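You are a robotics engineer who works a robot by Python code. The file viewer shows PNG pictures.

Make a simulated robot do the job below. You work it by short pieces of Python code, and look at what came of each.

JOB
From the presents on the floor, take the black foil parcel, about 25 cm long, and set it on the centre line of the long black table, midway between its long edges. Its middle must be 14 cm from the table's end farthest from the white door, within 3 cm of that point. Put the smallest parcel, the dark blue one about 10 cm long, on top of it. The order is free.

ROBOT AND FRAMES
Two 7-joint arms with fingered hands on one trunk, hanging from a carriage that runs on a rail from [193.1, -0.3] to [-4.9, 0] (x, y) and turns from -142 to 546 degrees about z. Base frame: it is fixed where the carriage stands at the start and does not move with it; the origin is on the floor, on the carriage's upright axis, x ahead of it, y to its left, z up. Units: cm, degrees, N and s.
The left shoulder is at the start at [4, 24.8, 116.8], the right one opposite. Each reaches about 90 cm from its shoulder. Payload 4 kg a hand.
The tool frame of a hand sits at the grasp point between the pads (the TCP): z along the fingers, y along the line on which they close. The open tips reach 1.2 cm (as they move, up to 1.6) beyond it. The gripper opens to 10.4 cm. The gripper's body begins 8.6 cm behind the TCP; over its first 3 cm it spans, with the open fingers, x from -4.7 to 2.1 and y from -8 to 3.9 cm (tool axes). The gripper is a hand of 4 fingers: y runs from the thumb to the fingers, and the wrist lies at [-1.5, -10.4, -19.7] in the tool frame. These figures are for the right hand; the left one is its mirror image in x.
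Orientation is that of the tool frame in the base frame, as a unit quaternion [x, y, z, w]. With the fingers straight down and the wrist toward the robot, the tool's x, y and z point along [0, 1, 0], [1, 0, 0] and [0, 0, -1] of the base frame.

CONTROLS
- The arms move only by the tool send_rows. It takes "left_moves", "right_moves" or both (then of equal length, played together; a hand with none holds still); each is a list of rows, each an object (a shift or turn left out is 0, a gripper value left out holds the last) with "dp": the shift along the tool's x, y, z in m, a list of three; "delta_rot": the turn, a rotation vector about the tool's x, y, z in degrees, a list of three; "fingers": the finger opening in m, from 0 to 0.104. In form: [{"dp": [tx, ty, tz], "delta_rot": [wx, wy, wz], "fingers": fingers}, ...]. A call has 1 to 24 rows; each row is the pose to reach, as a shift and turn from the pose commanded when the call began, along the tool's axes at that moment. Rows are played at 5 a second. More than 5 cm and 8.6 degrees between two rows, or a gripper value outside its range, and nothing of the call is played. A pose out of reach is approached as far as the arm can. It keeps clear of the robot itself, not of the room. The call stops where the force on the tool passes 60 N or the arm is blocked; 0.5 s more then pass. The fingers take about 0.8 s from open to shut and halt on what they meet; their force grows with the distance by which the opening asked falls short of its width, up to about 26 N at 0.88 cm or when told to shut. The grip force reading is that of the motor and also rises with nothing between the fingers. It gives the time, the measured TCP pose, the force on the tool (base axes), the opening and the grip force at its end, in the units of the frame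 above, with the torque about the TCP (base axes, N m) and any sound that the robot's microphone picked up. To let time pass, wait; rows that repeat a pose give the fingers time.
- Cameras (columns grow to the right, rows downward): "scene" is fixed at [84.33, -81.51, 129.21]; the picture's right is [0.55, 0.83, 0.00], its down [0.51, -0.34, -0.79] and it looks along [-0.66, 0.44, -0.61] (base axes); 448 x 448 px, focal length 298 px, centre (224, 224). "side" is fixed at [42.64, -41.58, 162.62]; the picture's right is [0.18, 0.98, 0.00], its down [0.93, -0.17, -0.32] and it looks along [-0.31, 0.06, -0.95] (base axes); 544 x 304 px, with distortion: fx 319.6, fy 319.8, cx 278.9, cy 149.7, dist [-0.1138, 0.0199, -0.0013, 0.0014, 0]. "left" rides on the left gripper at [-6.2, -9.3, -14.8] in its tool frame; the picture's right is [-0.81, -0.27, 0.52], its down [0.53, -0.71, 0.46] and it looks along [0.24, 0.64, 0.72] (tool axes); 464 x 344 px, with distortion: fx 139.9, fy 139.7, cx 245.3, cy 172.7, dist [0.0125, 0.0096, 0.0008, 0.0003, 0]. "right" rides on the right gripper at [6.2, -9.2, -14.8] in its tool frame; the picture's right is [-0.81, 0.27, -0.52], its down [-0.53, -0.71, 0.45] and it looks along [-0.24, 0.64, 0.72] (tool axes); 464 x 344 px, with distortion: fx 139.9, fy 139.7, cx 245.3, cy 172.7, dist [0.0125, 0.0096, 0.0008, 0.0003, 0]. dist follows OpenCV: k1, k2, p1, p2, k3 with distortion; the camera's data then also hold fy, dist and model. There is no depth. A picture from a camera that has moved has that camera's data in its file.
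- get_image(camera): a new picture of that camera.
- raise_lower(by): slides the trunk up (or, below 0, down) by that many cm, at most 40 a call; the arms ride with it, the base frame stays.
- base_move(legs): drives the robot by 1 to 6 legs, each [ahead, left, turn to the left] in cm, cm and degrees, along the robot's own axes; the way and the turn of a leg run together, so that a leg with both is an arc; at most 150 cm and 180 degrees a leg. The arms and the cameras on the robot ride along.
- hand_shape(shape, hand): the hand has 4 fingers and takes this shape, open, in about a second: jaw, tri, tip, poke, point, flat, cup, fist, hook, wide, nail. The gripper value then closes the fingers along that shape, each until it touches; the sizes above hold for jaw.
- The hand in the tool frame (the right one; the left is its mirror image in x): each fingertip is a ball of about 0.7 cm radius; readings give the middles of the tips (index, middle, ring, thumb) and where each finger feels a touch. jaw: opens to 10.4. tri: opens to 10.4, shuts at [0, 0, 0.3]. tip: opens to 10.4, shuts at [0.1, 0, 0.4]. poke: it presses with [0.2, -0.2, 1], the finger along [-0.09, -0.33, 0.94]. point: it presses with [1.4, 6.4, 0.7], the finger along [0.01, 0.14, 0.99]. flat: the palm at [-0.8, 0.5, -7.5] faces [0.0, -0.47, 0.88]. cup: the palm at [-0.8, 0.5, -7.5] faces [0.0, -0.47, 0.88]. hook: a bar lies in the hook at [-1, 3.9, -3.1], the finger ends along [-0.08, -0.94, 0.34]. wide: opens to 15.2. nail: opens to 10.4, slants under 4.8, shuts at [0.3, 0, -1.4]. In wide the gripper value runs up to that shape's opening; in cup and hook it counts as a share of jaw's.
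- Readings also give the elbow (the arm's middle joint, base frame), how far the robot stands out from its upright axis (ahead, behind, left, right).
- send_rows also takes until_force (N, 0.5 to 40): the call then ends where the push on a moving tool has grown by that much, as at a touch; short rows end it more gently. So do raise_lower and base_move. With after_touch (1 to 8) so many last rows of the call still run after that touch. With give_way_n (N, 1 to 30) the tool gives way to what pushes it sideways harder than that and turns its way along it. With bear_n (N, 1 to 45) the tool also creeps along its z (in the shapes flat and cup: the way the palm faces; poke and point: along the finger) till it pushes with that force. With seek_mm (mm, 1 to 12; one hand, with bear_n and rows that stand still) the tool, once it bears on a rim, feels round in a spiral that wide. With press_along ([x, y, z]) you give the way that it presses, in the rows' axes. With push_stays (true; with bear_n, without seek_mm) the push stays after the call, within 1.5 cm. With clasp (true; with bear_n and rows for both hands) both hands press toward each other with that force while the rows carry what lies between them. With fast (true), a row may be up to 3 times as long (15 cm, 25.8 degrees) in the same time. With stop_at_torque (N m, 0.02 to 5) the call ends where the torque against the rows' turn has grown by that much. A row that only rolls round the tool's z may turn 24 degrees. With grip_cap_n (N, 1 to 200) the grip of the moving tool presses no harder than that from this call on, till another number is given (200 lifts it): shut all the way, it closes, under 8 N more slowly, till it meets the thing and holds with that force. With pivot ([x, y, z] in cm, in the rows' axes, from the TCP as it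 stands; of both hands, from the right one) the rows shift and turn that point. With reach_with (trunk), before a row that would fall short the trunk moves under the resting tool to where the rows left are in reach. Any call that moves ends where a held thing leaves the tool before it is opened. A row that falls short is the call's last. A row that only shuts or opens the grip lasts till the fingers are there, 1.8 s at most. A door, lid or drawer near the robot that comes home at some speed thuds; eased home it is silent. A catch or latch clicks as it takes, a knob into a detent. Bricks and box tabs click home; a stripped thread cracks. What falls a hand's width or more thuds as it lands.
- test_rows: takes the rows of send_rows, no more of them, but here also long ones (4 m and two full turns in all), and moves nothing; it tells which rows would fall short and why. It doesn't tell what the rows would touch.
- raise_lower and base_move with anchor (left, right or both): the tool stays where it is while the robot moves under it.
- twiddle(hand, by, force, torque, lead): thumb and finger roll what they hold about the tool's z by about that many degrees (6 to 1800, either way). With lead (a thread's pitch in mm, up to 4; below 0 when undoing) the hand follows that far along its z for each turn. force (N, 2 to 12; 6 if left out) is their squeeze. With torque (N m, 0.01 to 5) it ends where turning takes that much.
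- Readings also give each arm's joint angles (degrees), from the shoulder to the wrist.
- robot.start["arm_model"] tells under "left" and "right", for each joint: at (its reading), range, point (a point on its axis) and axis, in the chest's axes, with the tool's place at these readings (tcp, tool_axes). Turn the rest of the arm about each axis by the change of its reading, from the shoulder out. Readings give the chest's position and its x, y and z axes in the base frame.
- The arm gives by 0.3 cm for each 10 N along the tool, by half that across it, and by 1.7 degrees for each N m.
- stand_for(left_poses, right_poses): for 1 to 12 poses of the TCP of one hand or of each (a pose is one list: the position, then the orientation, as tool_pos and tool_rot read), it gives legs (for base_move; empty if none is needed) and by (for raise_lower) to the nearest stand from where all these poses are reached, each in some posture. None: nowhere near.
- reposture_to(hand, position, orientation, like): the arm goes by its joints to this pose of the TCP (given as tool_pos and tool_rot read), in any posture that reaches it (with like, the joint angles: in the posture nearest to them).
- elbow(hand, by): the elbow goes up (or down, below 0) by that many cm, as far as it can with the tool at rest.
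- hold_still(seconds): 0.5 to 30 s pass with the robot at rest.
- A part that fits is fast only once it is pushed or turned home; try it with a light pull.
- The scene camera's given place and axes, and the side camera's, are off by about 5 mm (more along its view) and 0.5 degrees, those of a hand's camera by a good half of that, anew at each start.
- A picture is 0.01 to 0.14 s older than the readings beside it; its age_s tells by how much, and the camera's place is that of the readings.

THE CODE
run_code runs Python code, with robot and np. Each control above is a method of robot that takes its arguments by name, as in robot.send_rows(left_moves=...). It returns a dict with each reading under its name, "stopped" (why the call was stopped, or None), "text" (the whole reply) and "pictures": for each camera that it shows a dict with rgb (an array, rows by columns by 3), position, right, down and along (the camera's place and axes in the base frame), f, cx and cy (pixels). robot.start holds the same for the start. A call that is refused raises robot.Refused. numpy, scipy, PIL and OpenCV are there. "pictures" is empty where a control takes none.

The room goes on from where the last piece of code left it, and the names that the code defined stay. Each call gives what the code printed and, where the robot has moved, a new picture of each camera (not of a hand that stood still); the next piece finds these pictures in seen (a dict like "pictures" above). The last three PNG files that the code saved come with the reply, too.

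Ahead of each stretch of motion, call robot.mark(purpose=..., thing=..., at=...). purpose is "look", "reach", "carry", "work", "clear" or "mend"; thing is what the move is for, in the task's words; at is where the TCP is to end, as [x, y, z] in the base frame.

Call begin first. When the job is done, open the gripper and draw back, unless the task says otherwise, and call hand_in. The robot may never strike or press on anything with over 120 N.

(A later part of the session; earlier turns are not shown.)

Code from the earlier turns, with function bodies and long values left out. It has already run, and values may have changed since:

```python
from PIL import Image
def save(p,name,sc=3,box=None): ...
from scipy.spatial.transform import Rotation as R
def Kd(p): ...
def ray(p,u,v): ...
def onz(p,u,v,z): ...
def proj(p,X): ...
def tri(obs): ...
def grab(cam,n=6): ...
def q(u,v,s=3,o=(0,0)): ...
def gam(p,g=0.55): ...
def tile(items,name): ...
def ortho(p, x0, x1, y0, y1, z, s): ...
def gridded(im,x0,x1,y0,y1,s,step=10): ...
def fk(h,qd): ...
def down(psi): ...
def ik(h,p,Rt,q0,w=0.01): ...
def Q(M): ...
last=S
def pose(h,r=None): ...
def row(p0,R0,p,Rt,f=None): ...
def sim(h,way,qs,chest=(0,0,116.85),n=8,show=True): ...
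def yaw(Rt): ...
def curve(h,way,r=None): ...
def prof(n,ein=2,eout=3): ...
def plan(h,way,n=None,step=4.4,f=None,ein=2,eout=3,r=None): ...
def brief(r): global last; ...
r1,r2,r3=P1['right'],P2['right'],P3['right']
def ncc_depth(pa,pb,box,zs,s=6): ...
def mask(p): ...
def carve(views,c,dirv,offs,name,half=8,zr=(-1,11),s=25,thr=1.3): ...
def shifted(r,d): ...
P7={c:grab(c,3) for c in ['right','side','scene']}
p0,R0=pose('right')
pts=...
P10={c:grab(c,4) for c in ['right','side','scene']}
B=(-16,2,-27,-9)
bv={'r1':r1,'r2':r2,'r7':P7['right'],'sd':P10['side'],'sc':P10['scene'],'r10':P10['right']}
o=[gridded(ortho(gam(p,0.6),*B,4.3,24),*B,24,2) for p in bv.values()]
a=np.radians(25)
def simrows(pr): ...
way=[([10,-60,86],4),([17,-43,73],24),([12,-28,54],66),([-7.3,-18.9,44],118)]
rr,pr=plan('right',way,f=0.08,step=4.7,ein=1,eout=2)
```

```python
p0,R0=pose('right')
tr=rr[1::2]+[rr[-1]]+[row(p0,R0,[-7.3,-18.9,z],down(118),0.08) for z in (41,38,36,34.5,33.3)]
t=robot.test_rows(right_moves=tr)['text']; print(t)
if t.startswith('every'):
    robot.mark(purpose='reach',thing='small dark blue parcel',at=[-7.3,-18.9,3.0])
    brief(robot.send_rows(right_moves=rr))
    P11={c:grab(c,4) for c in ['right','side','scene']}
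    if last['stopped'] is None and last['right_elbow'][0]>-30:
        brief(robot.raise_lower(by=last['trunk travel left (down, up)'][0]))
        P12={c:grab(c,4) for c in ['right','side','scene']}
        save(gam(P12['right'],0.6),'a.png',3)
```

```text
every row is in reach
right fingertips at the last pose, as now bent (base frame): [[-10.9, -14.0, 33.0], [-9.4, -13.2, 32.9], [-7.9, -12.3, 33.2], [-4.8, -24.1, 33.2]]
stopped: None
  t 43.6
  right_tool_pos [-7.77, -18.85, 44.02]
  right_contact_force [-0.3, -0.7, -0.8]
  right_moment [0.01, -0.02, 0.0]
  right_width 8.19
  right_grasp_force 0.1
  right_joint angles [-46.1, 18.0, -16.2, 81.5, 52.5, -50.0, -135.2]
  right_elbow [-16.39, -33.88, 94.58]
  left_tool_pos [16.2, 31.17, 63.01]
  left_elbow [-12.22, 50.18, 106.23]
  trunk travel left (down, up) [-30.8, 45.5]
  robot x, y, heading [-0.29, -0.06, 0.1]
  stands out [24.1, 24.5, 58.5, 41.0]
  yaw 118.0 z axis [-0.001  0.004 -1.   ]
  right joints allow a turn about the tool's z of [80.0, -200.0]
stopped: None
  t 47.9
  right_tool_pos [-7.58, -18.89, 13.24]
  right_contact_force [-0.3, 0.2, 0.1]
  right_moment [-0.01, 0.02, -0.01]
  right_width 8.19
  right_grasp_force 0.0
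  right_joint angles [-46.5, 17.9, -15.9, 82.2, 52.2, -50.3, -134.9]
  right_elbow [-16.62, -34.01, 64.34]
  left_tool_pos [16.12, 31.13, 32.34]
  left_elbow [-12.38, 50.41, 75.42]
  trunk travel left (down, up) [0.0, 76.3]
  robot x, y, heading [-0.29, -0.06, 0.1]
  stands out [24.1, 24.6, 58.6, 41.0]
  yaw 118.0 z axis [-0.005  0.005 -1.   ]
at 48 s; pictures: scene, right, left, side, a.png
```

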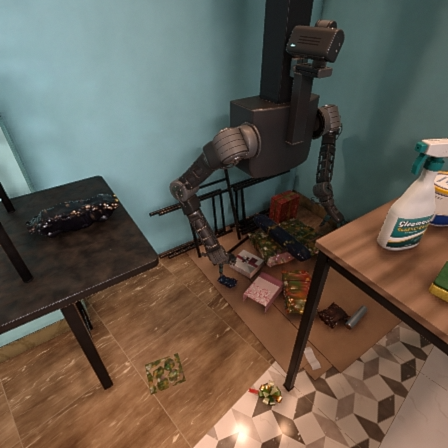

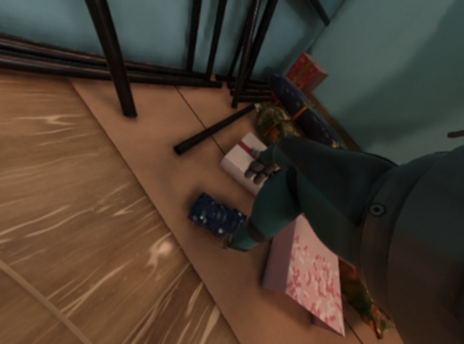

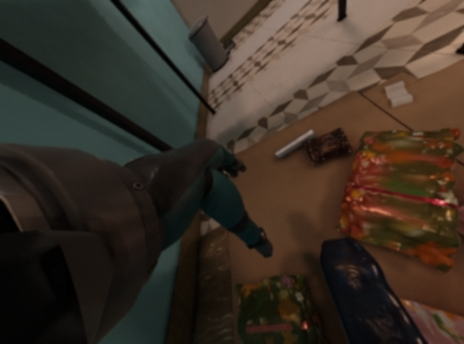

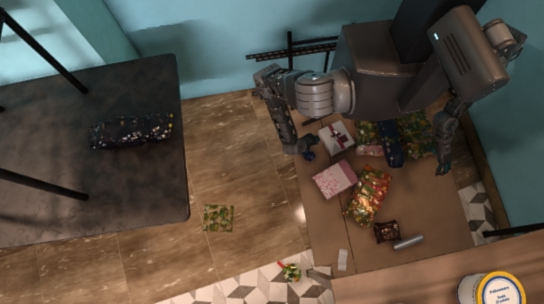

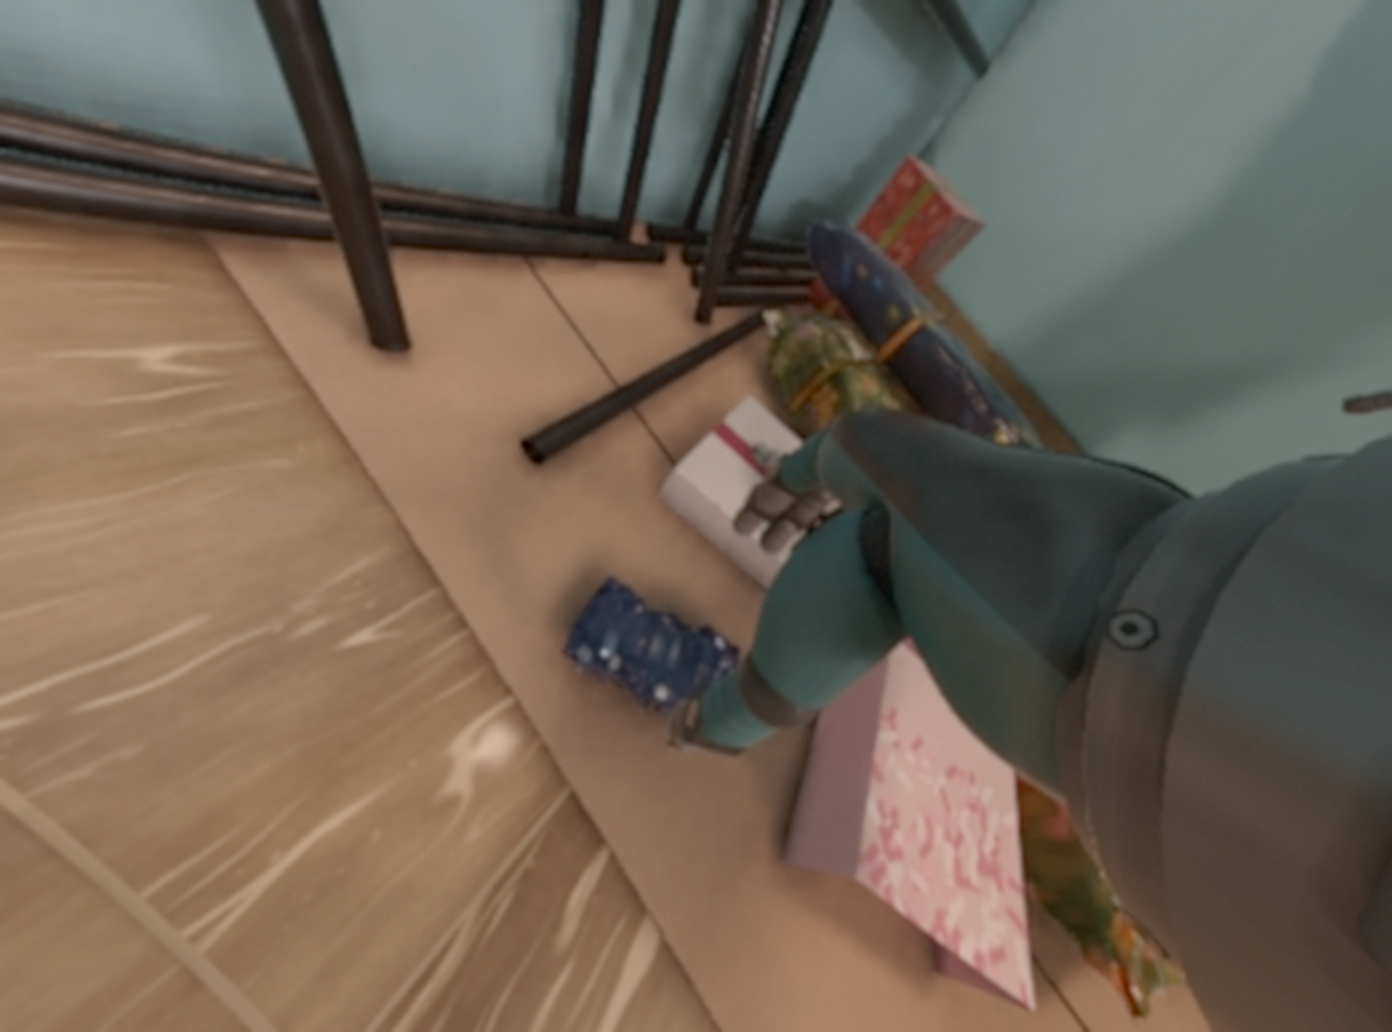

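```python
r11,r12=P11['right'],P12['right']
print('a',tri([(r1,*q(287,698)),(r12,*q(563,652))]),'b',tri([(r1,*q(305,642)),(r12,*q(611,578))]),'c',tri([(r1,*q(438,640)),(r2,*q(190,527)),(r12,*q(738,651))]))
print('bar end',tri([(r1,*q(198,579)),(r12,*q(533,450))]))
B=(-16,2,-27,-9)
o=[gridded(ortho(gam(p,0.6),*B,z,24),*B,24,2) for z in (3.0,4.5) for p in (r1,r11,r12)]
Image.fromarray(np.vstack([np.hstack(o[:3]),np.hstack(o[3:])])).save('a.png')
B=(-8,12,-94,-62)
o=[gridded(ortho(gam(p,0.5),*B,z,20),*B,20,2) for z in (79,80.7) for p in (P12['side'],P10['right'])]
Image.fromarray(np.vstack([np.hstack(o[:2]),np.hstack(o[2:])])).save('b.png')
a=np.radians(28)
carve({'r1':r1,'r2':r2,'r11':r11,'r12':r12,'sc':P10['scene']},(-7.0,-18.7),(np.cos(a),np.sin(a)),(-3,-2,-1,0,1.5,3),'c.png')
```

```text
a (array([-10.42, -22.92,   4.03]), [np.float64(0.1), np.float64(0.1)]) b (array([-12.51, -18.77,   4.84]), [np.float64(0.15), np.float64(0.15)]) c (array([ -3.99, -13.97,   4.07]), [np.float64(0.08), np.float64(0.13), np.float64(0.08)])
bar end (array([-23.59, -16.8 ,   1.87]), [np.float64(0.15), np.float64(0.15)])
at 48 s; pictures: a.png, b.png, c.png
```

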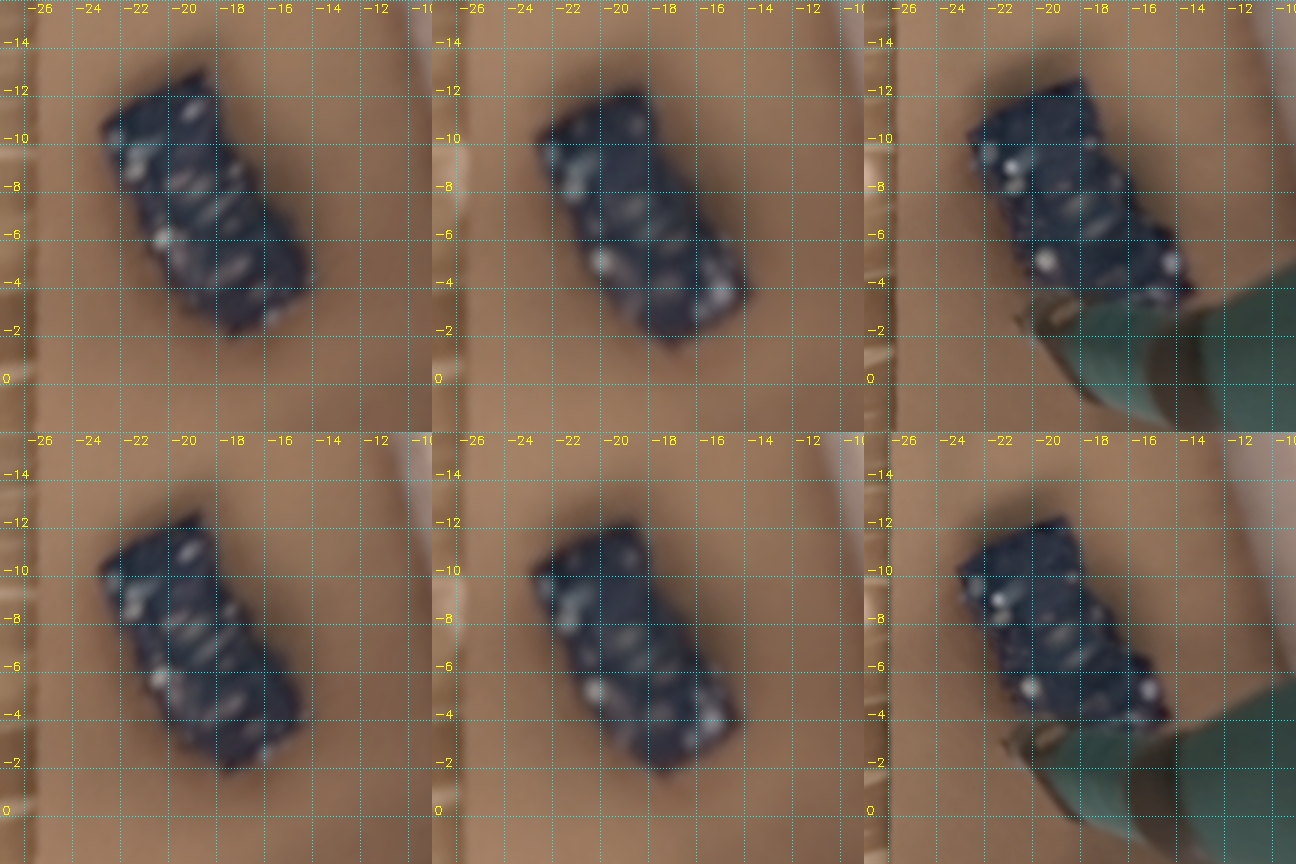

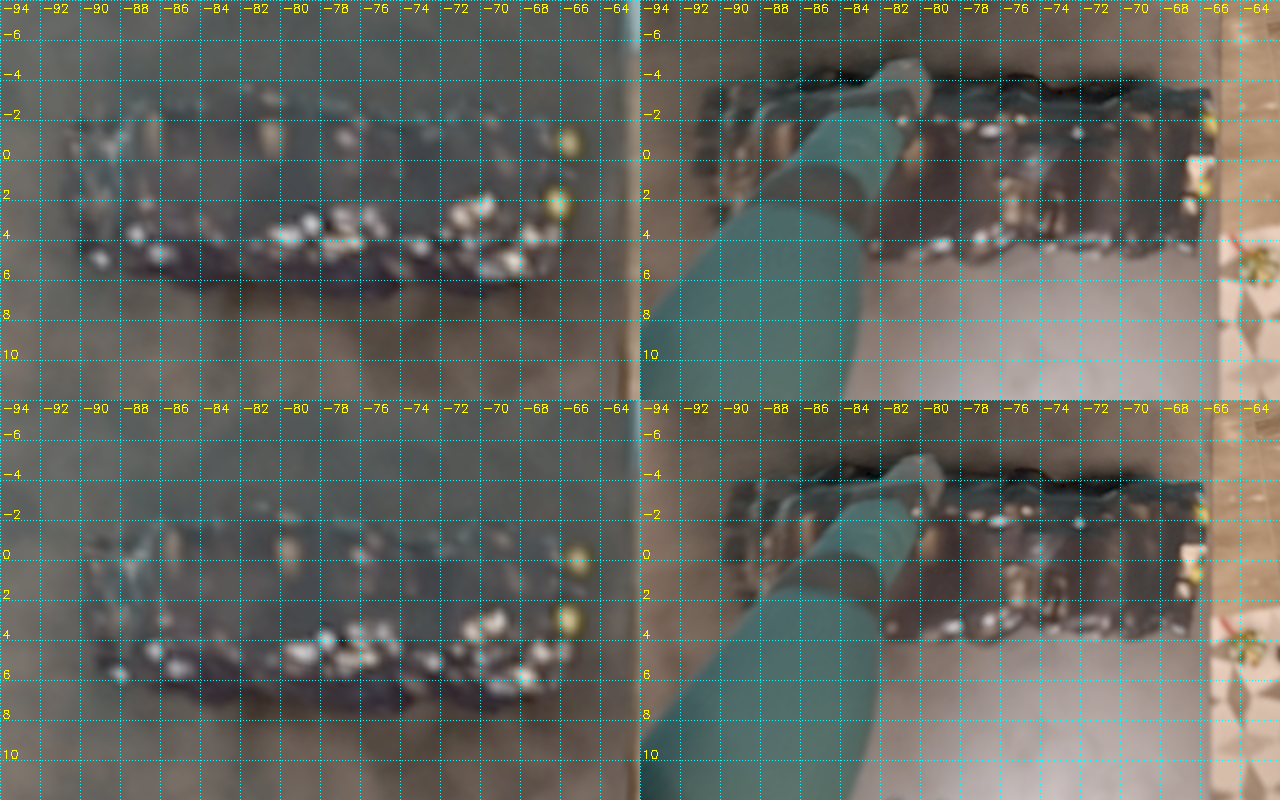

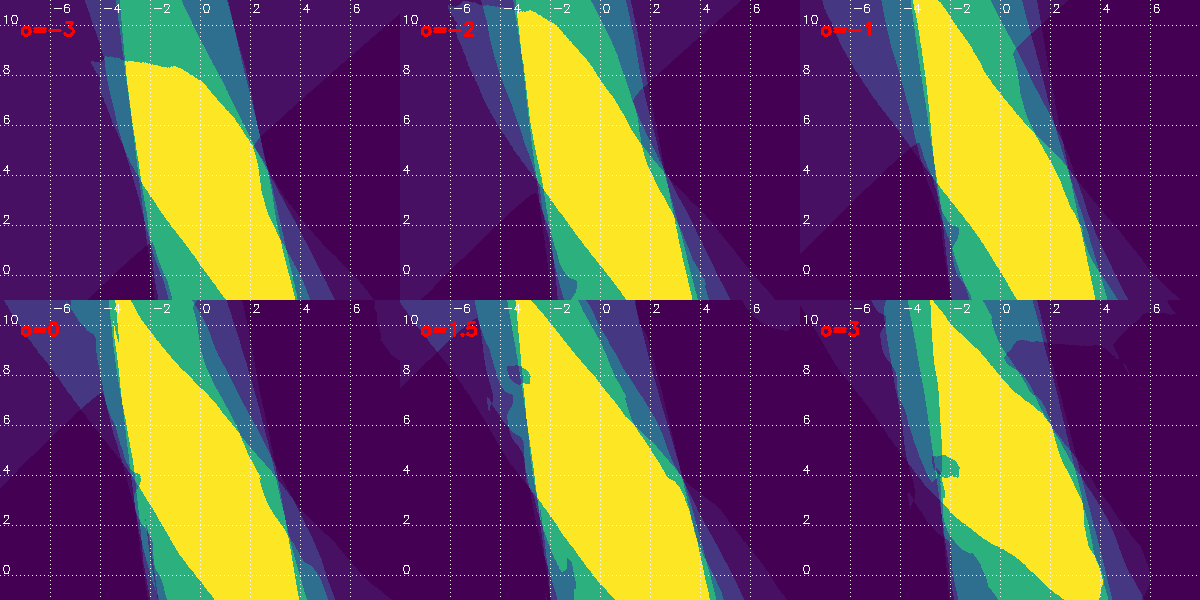

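```python
robot.mark(purpose='reach',thing='small dark blue parcel',at=[-7.5,-18.65,3.2])
rr,pr=plan('right',[([-7.5,-18.65,3.2],118)],n=6,ein=1,eout=3,f=0.08)
brief(robot.send_rows(right_moves=rr))
P13={c:grab(c,3) for c in ['right']}
F=np.linalg.norm(last['right_contact_force'])
if last['stopped'] is None and F<3 and 'right_touch' not in last:
    p0,R0=pose('right')
    g=row(p0,R0,[-7.5,-18.65,3.2],down(118),0.0)
    brief(robot.send_rows(right_moves=[g]*5,grip_cap_n=10))
    print(last['right_fingertips'])
P14={c:grab(c,3) for c in ['right']}
tile([(gam(P13['right'],0.55),(150,110,330,290),4),(gam(P14['right'],0.55),(150,110,330,290),4)],'a.png')
```

```text
stopped: None
  t 49.6
  right_tool_pos [-7.44, -18.74, 3.38]
  right_contact_force [-0.4, -0.9, -0.4]
  right_moment [0.06, 0.0, -0.02]
  right_width 8.19
  right_grasp_force 0.1
  right_joint angles [-25.7, 11.8, -23.3, 44.0, 68.2, -40.0, -155.0]
  right_elbow [-7.26, -30.04, 57.68]
  left_tool_pos [16.14, 31.12, 32.3]
  left_elbow [-12.38, 50.41, 75.42]
  trunk travel left (down, up) [0.0, 76.3]
  robot x, y, heading [-0.29, -0.06, 0.1]
  stands out [24.1, 20.0, 58.6, 37.1]
  yaw 118.0 z axis [ 0.006 -0.    -1.   ]
  right joints allow a turn about the tool's z of [50.0, -140.0]
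stopped: None
  t 51.0
  right_tool_pos [-7.44, -18.67, 3.17]
  right_contact_force [-0.4, 0.0, 0.7]
  right_moment [0.0, -0.02, 0.02]
  right_width 5.25
  right_grasp_force 0.0
  right_joint angles [-25.2, 11.4, -23.5, 43.1, 67.8, -39.7, -154.6]
  right_elbow [-7.08, -30.05, 57.59]
  left_tool_pos [16.13, 31.1, 32.29]
  left_elbow [-12.38, 50.41, 75.42]
  trunk travel left (down, up) [0.0, 76.3]
  robot x, y, heading [-0.29, -0.06, 0.1]
  stands out [24.1, 20.0, 58.6, 36.8]
  yaw 118.0 z axis [-0.    -0.008 -1.   ]
  left_mean force [0.02, 0.09, -0.1]
  right_mean force [0.13, -0.04, -0.22]
  right_touch [None, [-1.06, 2.24, 0.43], None, [0.03, -2.67, 0.33]]
  right joints allow a turn about the tool's z of [50.0, -130.0]
[[0.51, 3.59, 0.37], [-1.07, 2.85, 0.43], [-2.85, 2.95, 0.08], [0.04, -3.39, 0.32]]
at 51 s; pictures: scene, right, side, a.png
```

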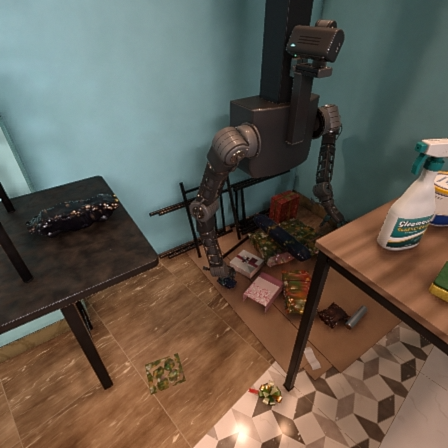

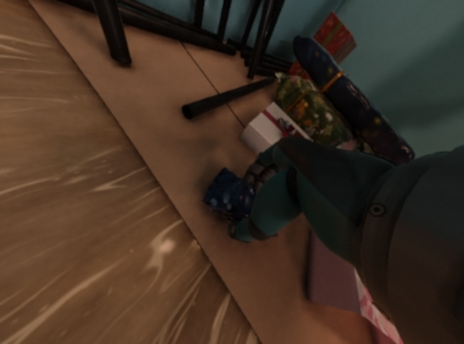

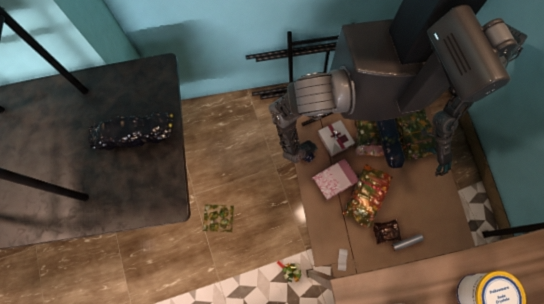

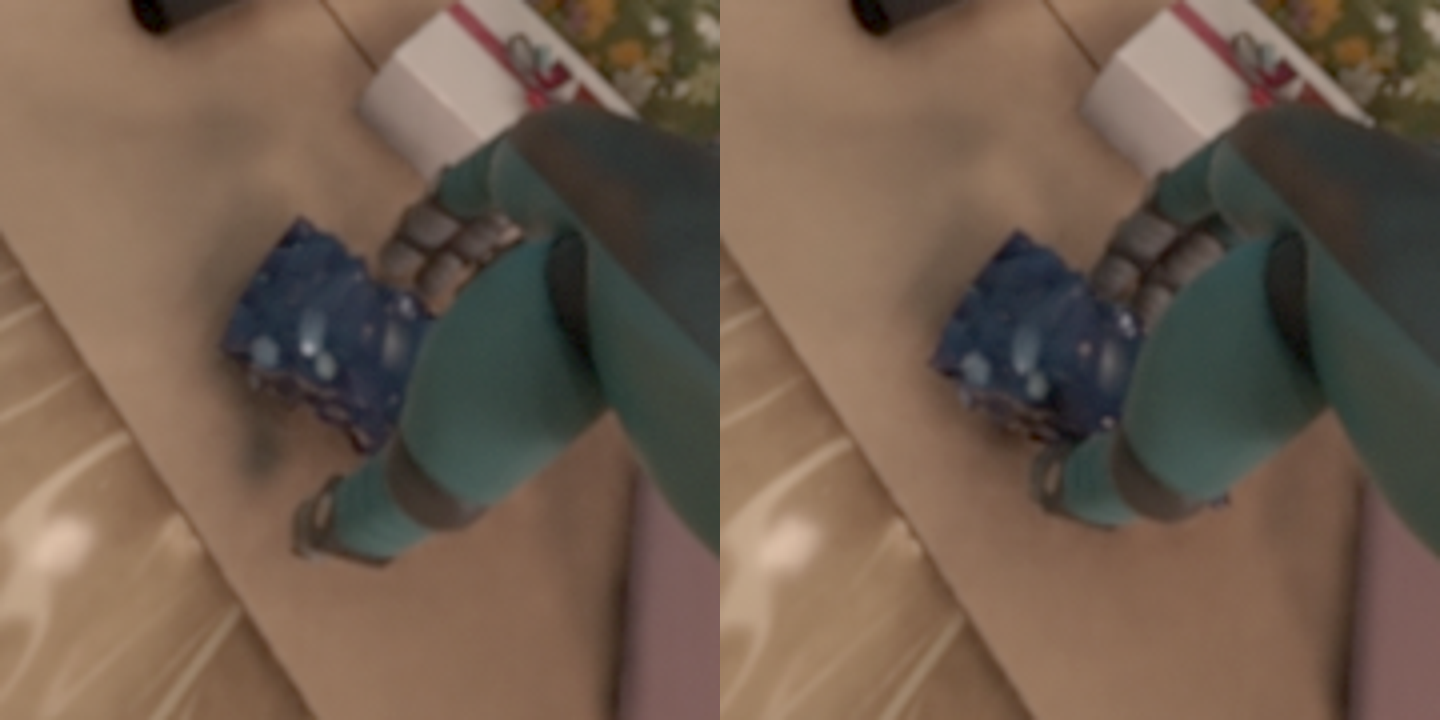

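```python
r=robot.get_image(camera='right'); print(r['text'])
```

```text
taken
at 51 s; pictures: none, as the robot has not moved
```

```python
robot.mark(purpose='carry',thing='small dark blue parcel',at=[0.8,-77.5,83])
p0,R0=pose('right')
brief(robot.send_rows(right_moves=[row(p0,R0,[-7.45,-18.67-0.08*(z-3.2),z],down(118),0.0) for z in (3.25,3.6,4.5,6,8,10)]))
print(last['right_fingertips'])
P15={c:grab(c,3) for c in ['right']}
tile([(gam(P14['right'],0.55),(150,110,330,290),4),(gam(P15['right'],0.55),(150,110,330,290),4)],'a.png')
```

```text
stopped: None
  t 52.7
  right_tool_pos [-7.76, -19.02, 10.04]
  right_contact_force [0.2, -0.2, -0.9]
  right_moment [-0.01, -0.02, -0.02]
  right_width 4.23
  right_grasp_force 9.4
  right_joint angles [-38.9, 20.8, -24.4, 71.7, 59.8, -43.9, -136.6]
  right_elbow [-13.09, -35.27, 61.98]
  left_tool_pos [16.08, 31.1, 32.31]
  left_elbow [-12.38, 50.41, 75.42]
  trunk travel left (down, up) [0.0, 76.3]
  robot x, y, heading [-0.29, -0.06, 0.1]
  stands out [24.1, 21.3, 58.5, 42.7]
  yaw 118.0 z axis [-0.002  0.001 -1.   ]
  right_touch [[0.6, 2.16, 0.33], [-1.0, 2.2, 0.6], None, [-0.01, -2.8, 0.26]]
  right joints allow a turn about the tool's z of [90.0, -200.0]
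[[0.61, 2.75, 0.43], [-1.07, 2.75, 0.43], [-2.79, 2.51, 0.02], [0.03, -3.3, 0.36]]
at 53 s; pictures: scene, right, side, a.png
```

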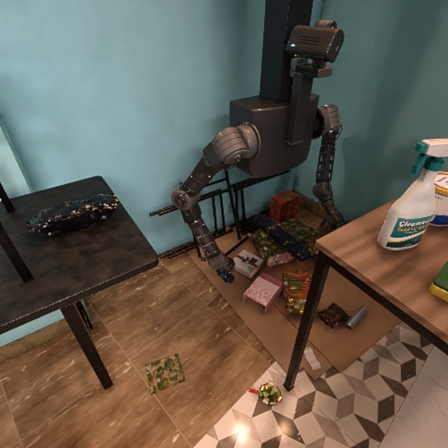

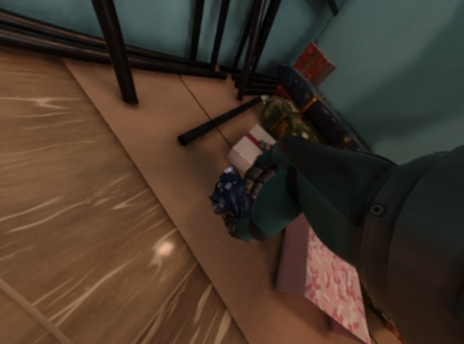

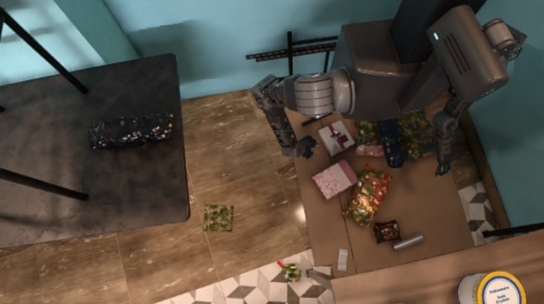

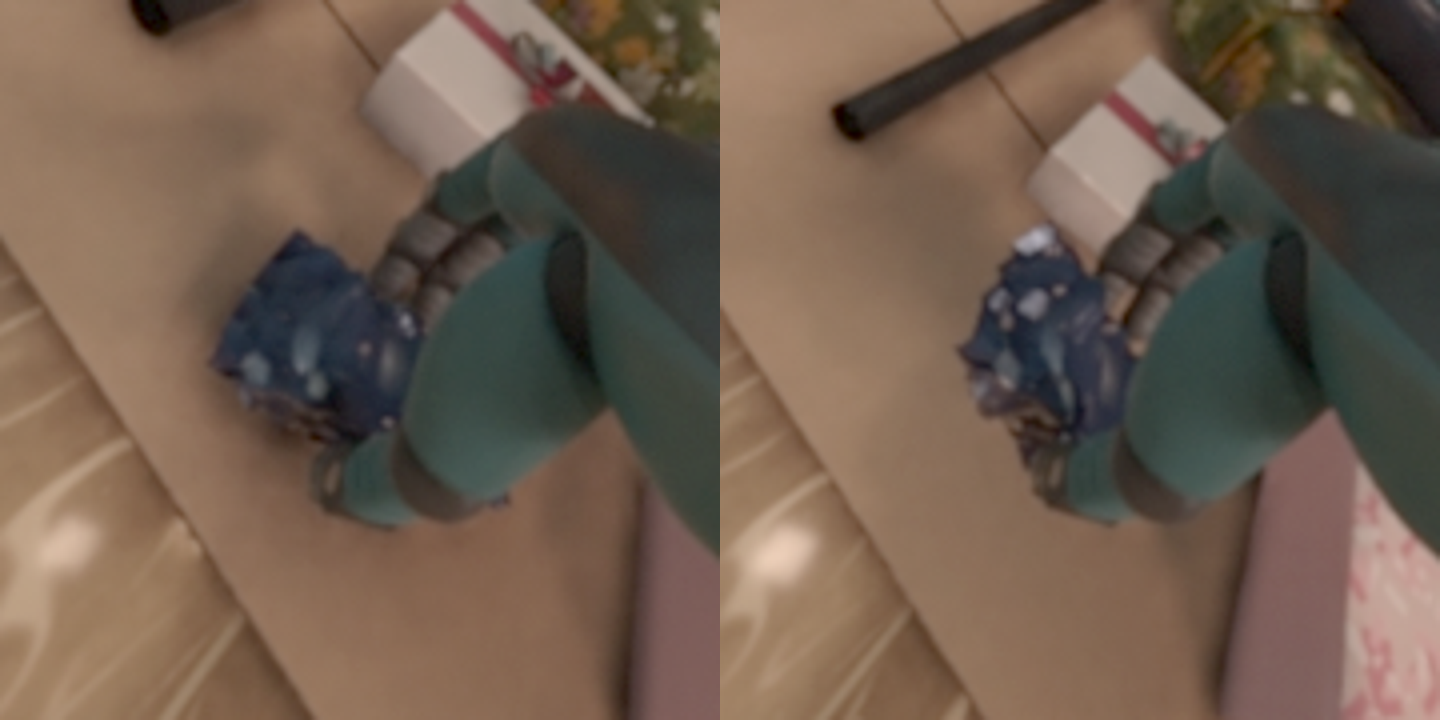

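```python
P16={c:grab(c,6) for c in ['right','scene','side']}
print(np.abs(P16['right']['rgb'].astype(float)-P15['right']['rgb'])[160:240,200:260].mean())
def toolcam(p,r):
    p0,R0=pose('right',r); d=dict(p)
    d['position']=R0.T@(np.array(p['position'])-p0)
    for k in ('right','down','along'): d[k]=R0.T@np.array(p[k])
    return d
tc=toolcam(P16['right'],last); print({k:np.round(tc[k],3) for k in ('position','right','down','along')})
for nm,(u0,v0),(u1,v1) in (('a',(212,362),(238,347)),('b',(298,232),(325,225))):
    print(nm,'before',[onz(tc,*q(u0,v0,4,(150,110)),z).round(2) for z in (-0.9,-1.6)],'now',[onz(tc,*q(u1,v1,4,(150,110)),z).round(2) for z in (-0.9,-1.6,-2.5,-3.3)])
tile([(gam(P16['scene'],0.5),(205,245,250,290),16),(gam(P16['side'],0.5),(280,125,325,170),16)],'a.png')
tile([(gam(P14['right'],0.5),(195,155,285,250),8),(gam(P16['right'],0.5),(195,155,285,250),8)],'b.png')
```

```text
3.000625
{'position': array([  6.221,  -9.273, -14.843]), 'right': array([-0.812,  0.271, -0.518]), 'down': array([-0.531, -0.713,  0.458]), 'along': array([-0.245,  0.647,  0.723])}
a before [array([ 4.71, -3.19, -0.9 ]), array([ 4.79, -3.49, -1.6 ])] now [array([ 4.3 , -2.48, -0.9 ]), array([ 4.4 , -2.82, -1.6 ]), array([ 4.52, -3.26, -2.5 ]), array([ 4.63, -3.65, -3.3 ])]
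b before [array([ 4.33,  1.94, -0.9 ]), array([ 4.43,  1.37, -1.6 ])] now [array([ 3.65,  2.8 , -0.9 ]), array([ 3.78,  2.19, -1.6 ]), array([ 3.95,  1.41, -2.5 ]), array([ 4.09,  0.72, -3.3 ])]
at 53 s; pictures: a.png, b.png
```

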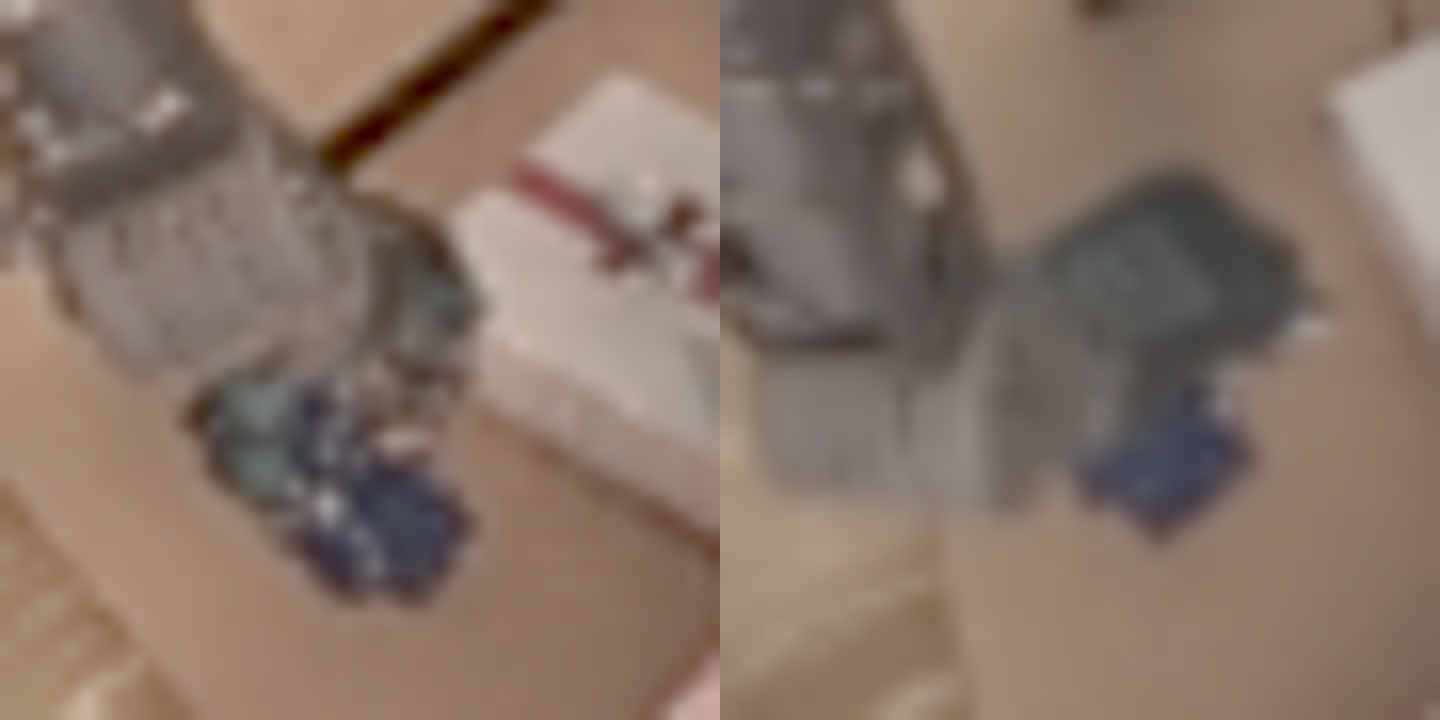

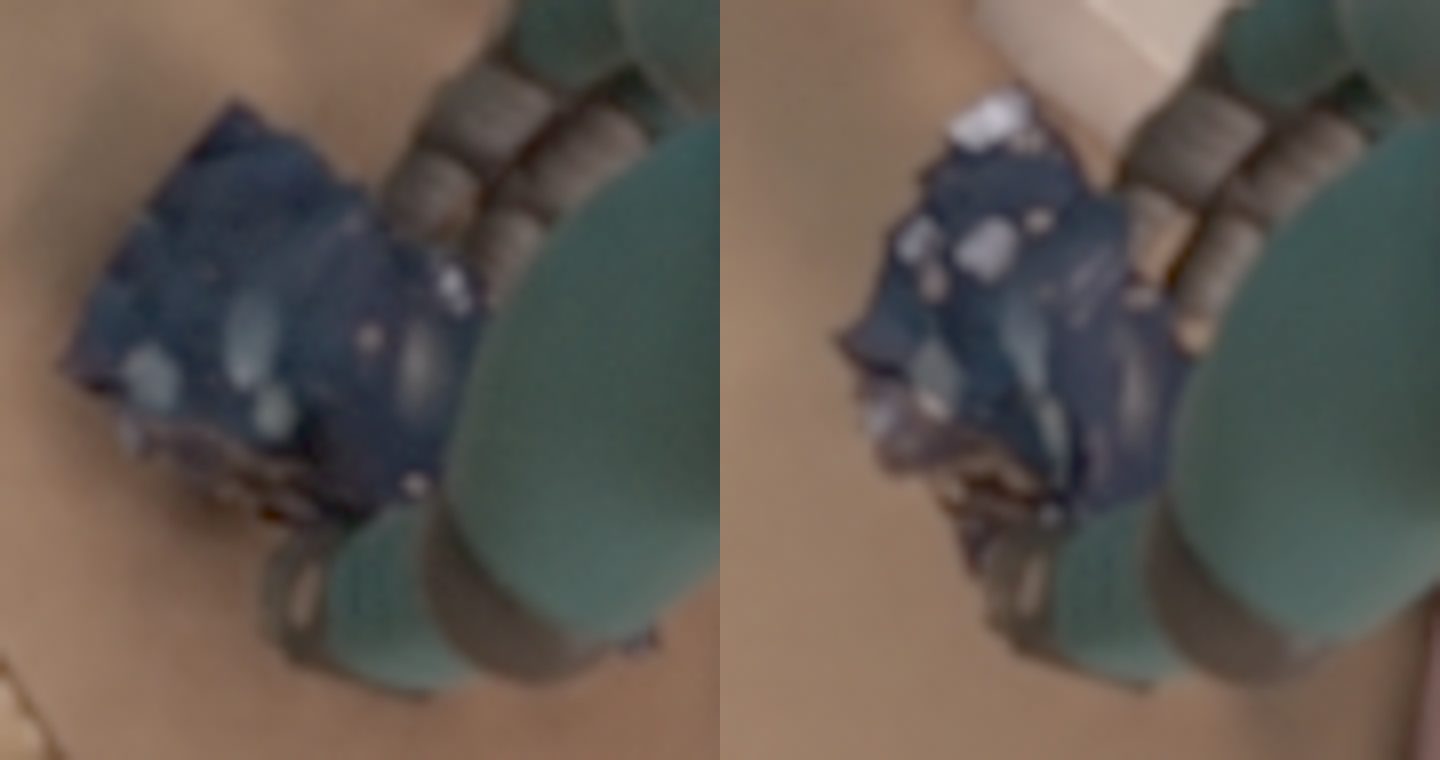

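```python
brief(robot.raise_lower(by=31))
P17={c:grab(c,4) for c in ['right','scene','side']}
way=[([12,-28,54],66),([18,-43,76],24),([11,-60,88.5],4),([1.0,-77.3,88.5],0)]
rr,pr=plan('right',way,n=24,ein=1,eout=2)
print(np.linalg.norm(np.diff(pr[:,:3],axis=0),axis=1).max(),np.abs(np.diff(pr[:,3])).max()); simrows(pr)
print(robot.test_rows(right_moves=rr)['text'])
tile([(gam(P16['right'],0.5),(195,155,285,250),8),(gam(P17['right'],0.5),(195,155,285,250),8)],'b.png')
```

```text
stopped: None
  t 56.9
  right_tool_pos [-7.61, -19.07, 40.86]
  right_contact_force [-0.4, -0.5, -1.2]
  right_moment [-0.03, -0.01, 0.0]
  right_width 4.24
  right_grasp_force 9.9
  right_joint angles [-38.8, 21.3, -25.0, 72.0, 60.1, -43.6, -136.2]
  right_elbow [-12.93, -35.52, 93.13]
  left_tool_pos [16.07, 31.23, 63.23]
  left_elbow [-12.14, 50.13, 106.44]
  trunk travel left (down, up) [-31.0, 45.3]
  robot x, y, heading [-0.29, -0.06, 0.1]
  stands out [24.1, 21.2, 58.6, 42.9]
  yaw 118.0 z axis [-0.002  0.001 -1.   ]
  right_touch [[0.61, 2.2, 0.4], [-1.03, 2.25, 0.62], None, [0.0, -2.77, 0.34]]
4.466319286927116 7.835784555917201
[ -2. -20.  43. 106.] [ -40.   23.  -19.   78.   65.  -45. -129.] 0.0 [-13. -36.  94.]
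[  4. -23.  46.  91.] [ -43.   24.  -11.   87.   69.  -46. -118.] 0.0 [-14. -38.  95.]
[ 10. -26.  51.  75.] [ -47.   25.   -3.   97.   72.  -45. -105.] 0.0 [-16. -38.  96.]
[ 13. -30.  57.  59.] [-54.  24.   8. 107.  72. -44. -91.] 0.0 [-18. -38.  99.]
[ 16. -34.  64.  45.] [-61.  22.  20. 119.  72. -46. -75.] 0.0 [-20. -38. 102.]
[ 18. -39.  71.  32.] [-66.  20.  33. 128.  73. -49. -61.] 0.0 [-22. -37. 104.]
[ 18. -45.  78.  21.] [-66.  16.  48. 132.  78. -56. -52.] 0.0 [-23. -36. 104.]
[ 16. -51.  84.  12.] [-66.  13.  63. 132.  85. -64. -47.] 0.0 [-24. -35. 105.]
[ 12. -58.  88.   5.] [-66.  15.  75. 124.  93. -70. -48.] 0.0 [-24. -36. 105.]
[  8. -66.  88.   2.] [-65.  20.  80. 108.  97. -74. -56.] 0.0 [-22. -39. 106.]
[  3. -74.  88.   0.] [-65.  27.  83.  89. 101. -78. -65.] 0.0 [-20. -42. 107.]
[  1. -77.  88.   0.] [-64.  33.  84.  77. 102. -81. -72.] 0.0 [-19. -45. 107.]
every row is in reach
right fingertips at the last pose, as now bent (base frame): [[3.9, -76.7, 88.1], [3.9, -78.4, 88.2], [3.6, -80.1, 88.5], [-2.1, -77.2, 88.2]]
at 57 s; pictures: scene, right, left, side, b.png
```

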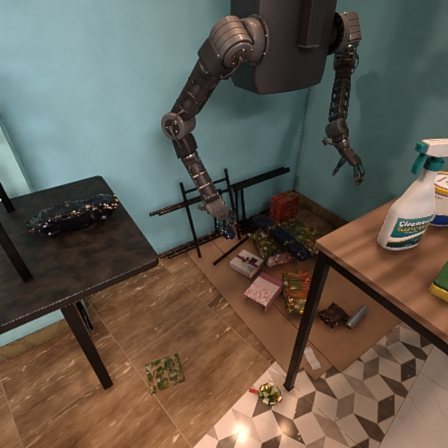

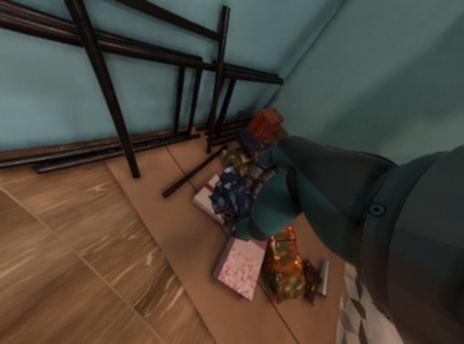

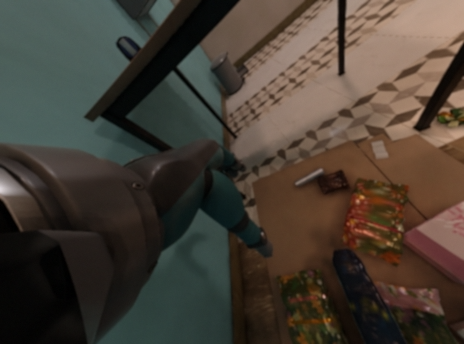

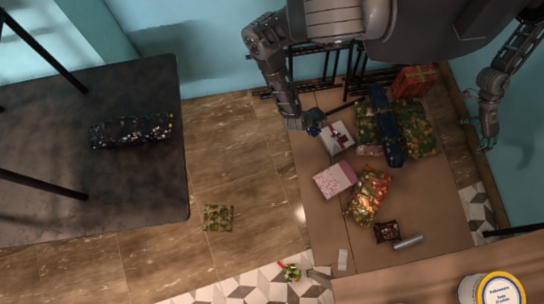

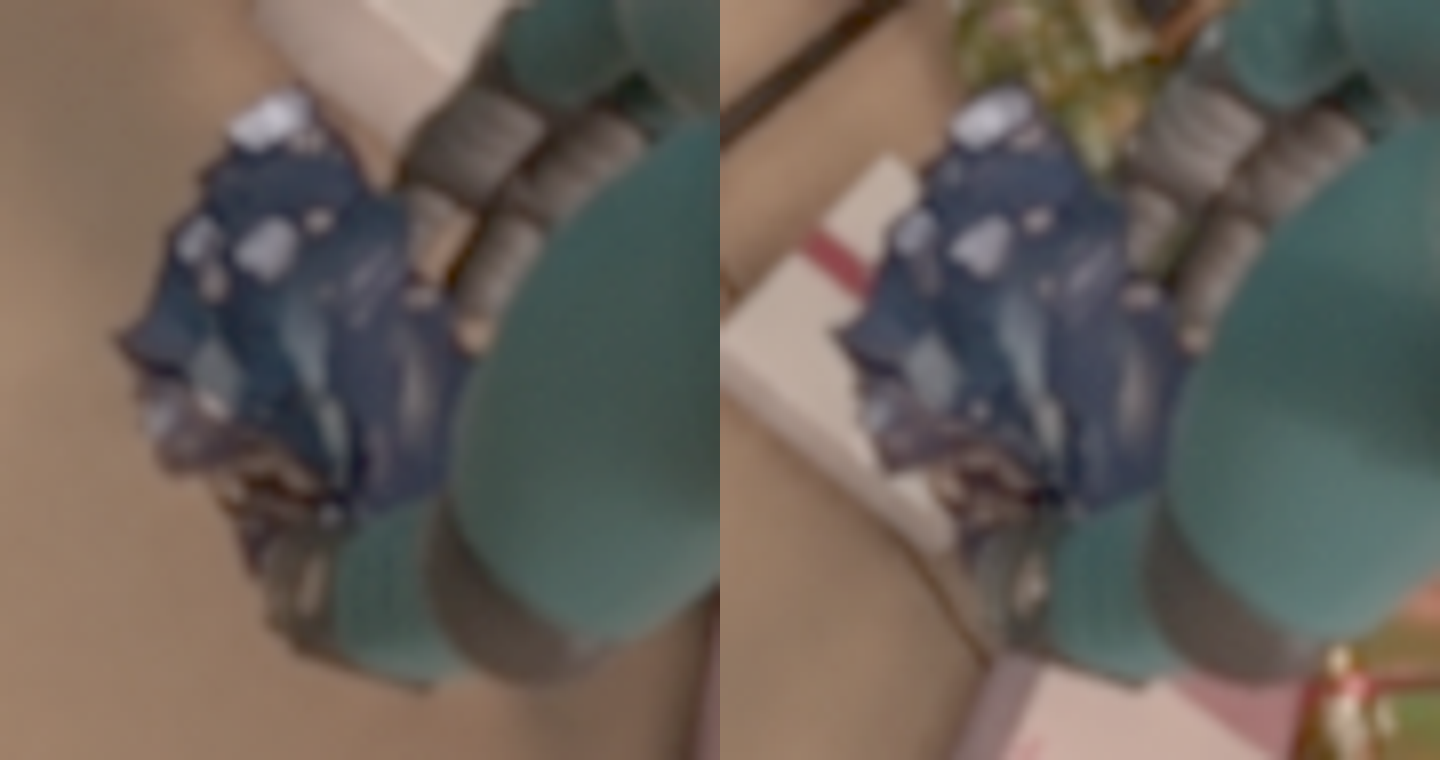

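```python
def tiltx(a,psi=0): return R.from_euler('x',a,degrees=True).as_matrix()@down(psi)
p0,R0=pose('right')
tl=-18*np.clip((np.arange(24)-12)/9,0,1)
rr=[row(p0,R0,p[:3],tiltx(a,p[3])) for p,a in zip(pr,tl)]
t=robot.test_rows(right_moves=rr)['text']; print(t)
if t.startswith('every'):
    robot.mark(purpose='carry',thing='small dark blue parcel',at=[1.0,-77.3,83])
    brief(robot.send_rows(right_moves=rr))
    P18={c:grab(c,6) for c in ['right','scene','side']}
    save(gam(P18['right'],0.55),'a.png',6,(120,120,340,310))
    save(gam(P18['scene'],0.5),'b.png',12,(20,150,130,245))
    save(gam(P18['side'],0.5),'c.png',12,(75,75,185,165))
```

```text
every row is in reach
right fingertips at the last pose, as now bent (base frame): [[3.9, -76.9, 88.0], [3.9, -78.4, 88.6], [3.6, -80.0, 89.4], [-2.1, -77.3, 88.2]]
stopped: None
  t 62.3
  right_tool_pos [1.03, -77.27, 88.36]
  right_contact_force [0.0, -0.6, -0.5]
  right_moment [-0.03, -0.03, 0.0]
  right_width 4.18
  right_grasp_force 10.0
  right_joint angles [-48.6, 21.1, 90.7, 93.4, 81.2, -79.2, -76.0]
  right_elbow [-17.7, -39.39, 99.53]
  left_tool_pos [16.3, 31.19, 63.29]
  left_elbow [-12.6, 50.17, 106.82]
  trunk travel left (down, up) [-31.0, 45.3]
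  robot x, y, heading [-0.29, -0.06, 0.1]
  stands out [24.1, 25.8, 58.6, 80.8]
  yaw -0.1 z axis [-0.003 -0.307 -0.952]
  right_touch [[0.58, 2.2, 0.39], [-0.95, 2.23, 0.56], None, [0.11, -2.74, 0.29]]
  right joints allow a turn about the tool's z of [310.0, -120.0]
at 62 s; pictures: scene, right, side, a.png, b.png, c.png
```

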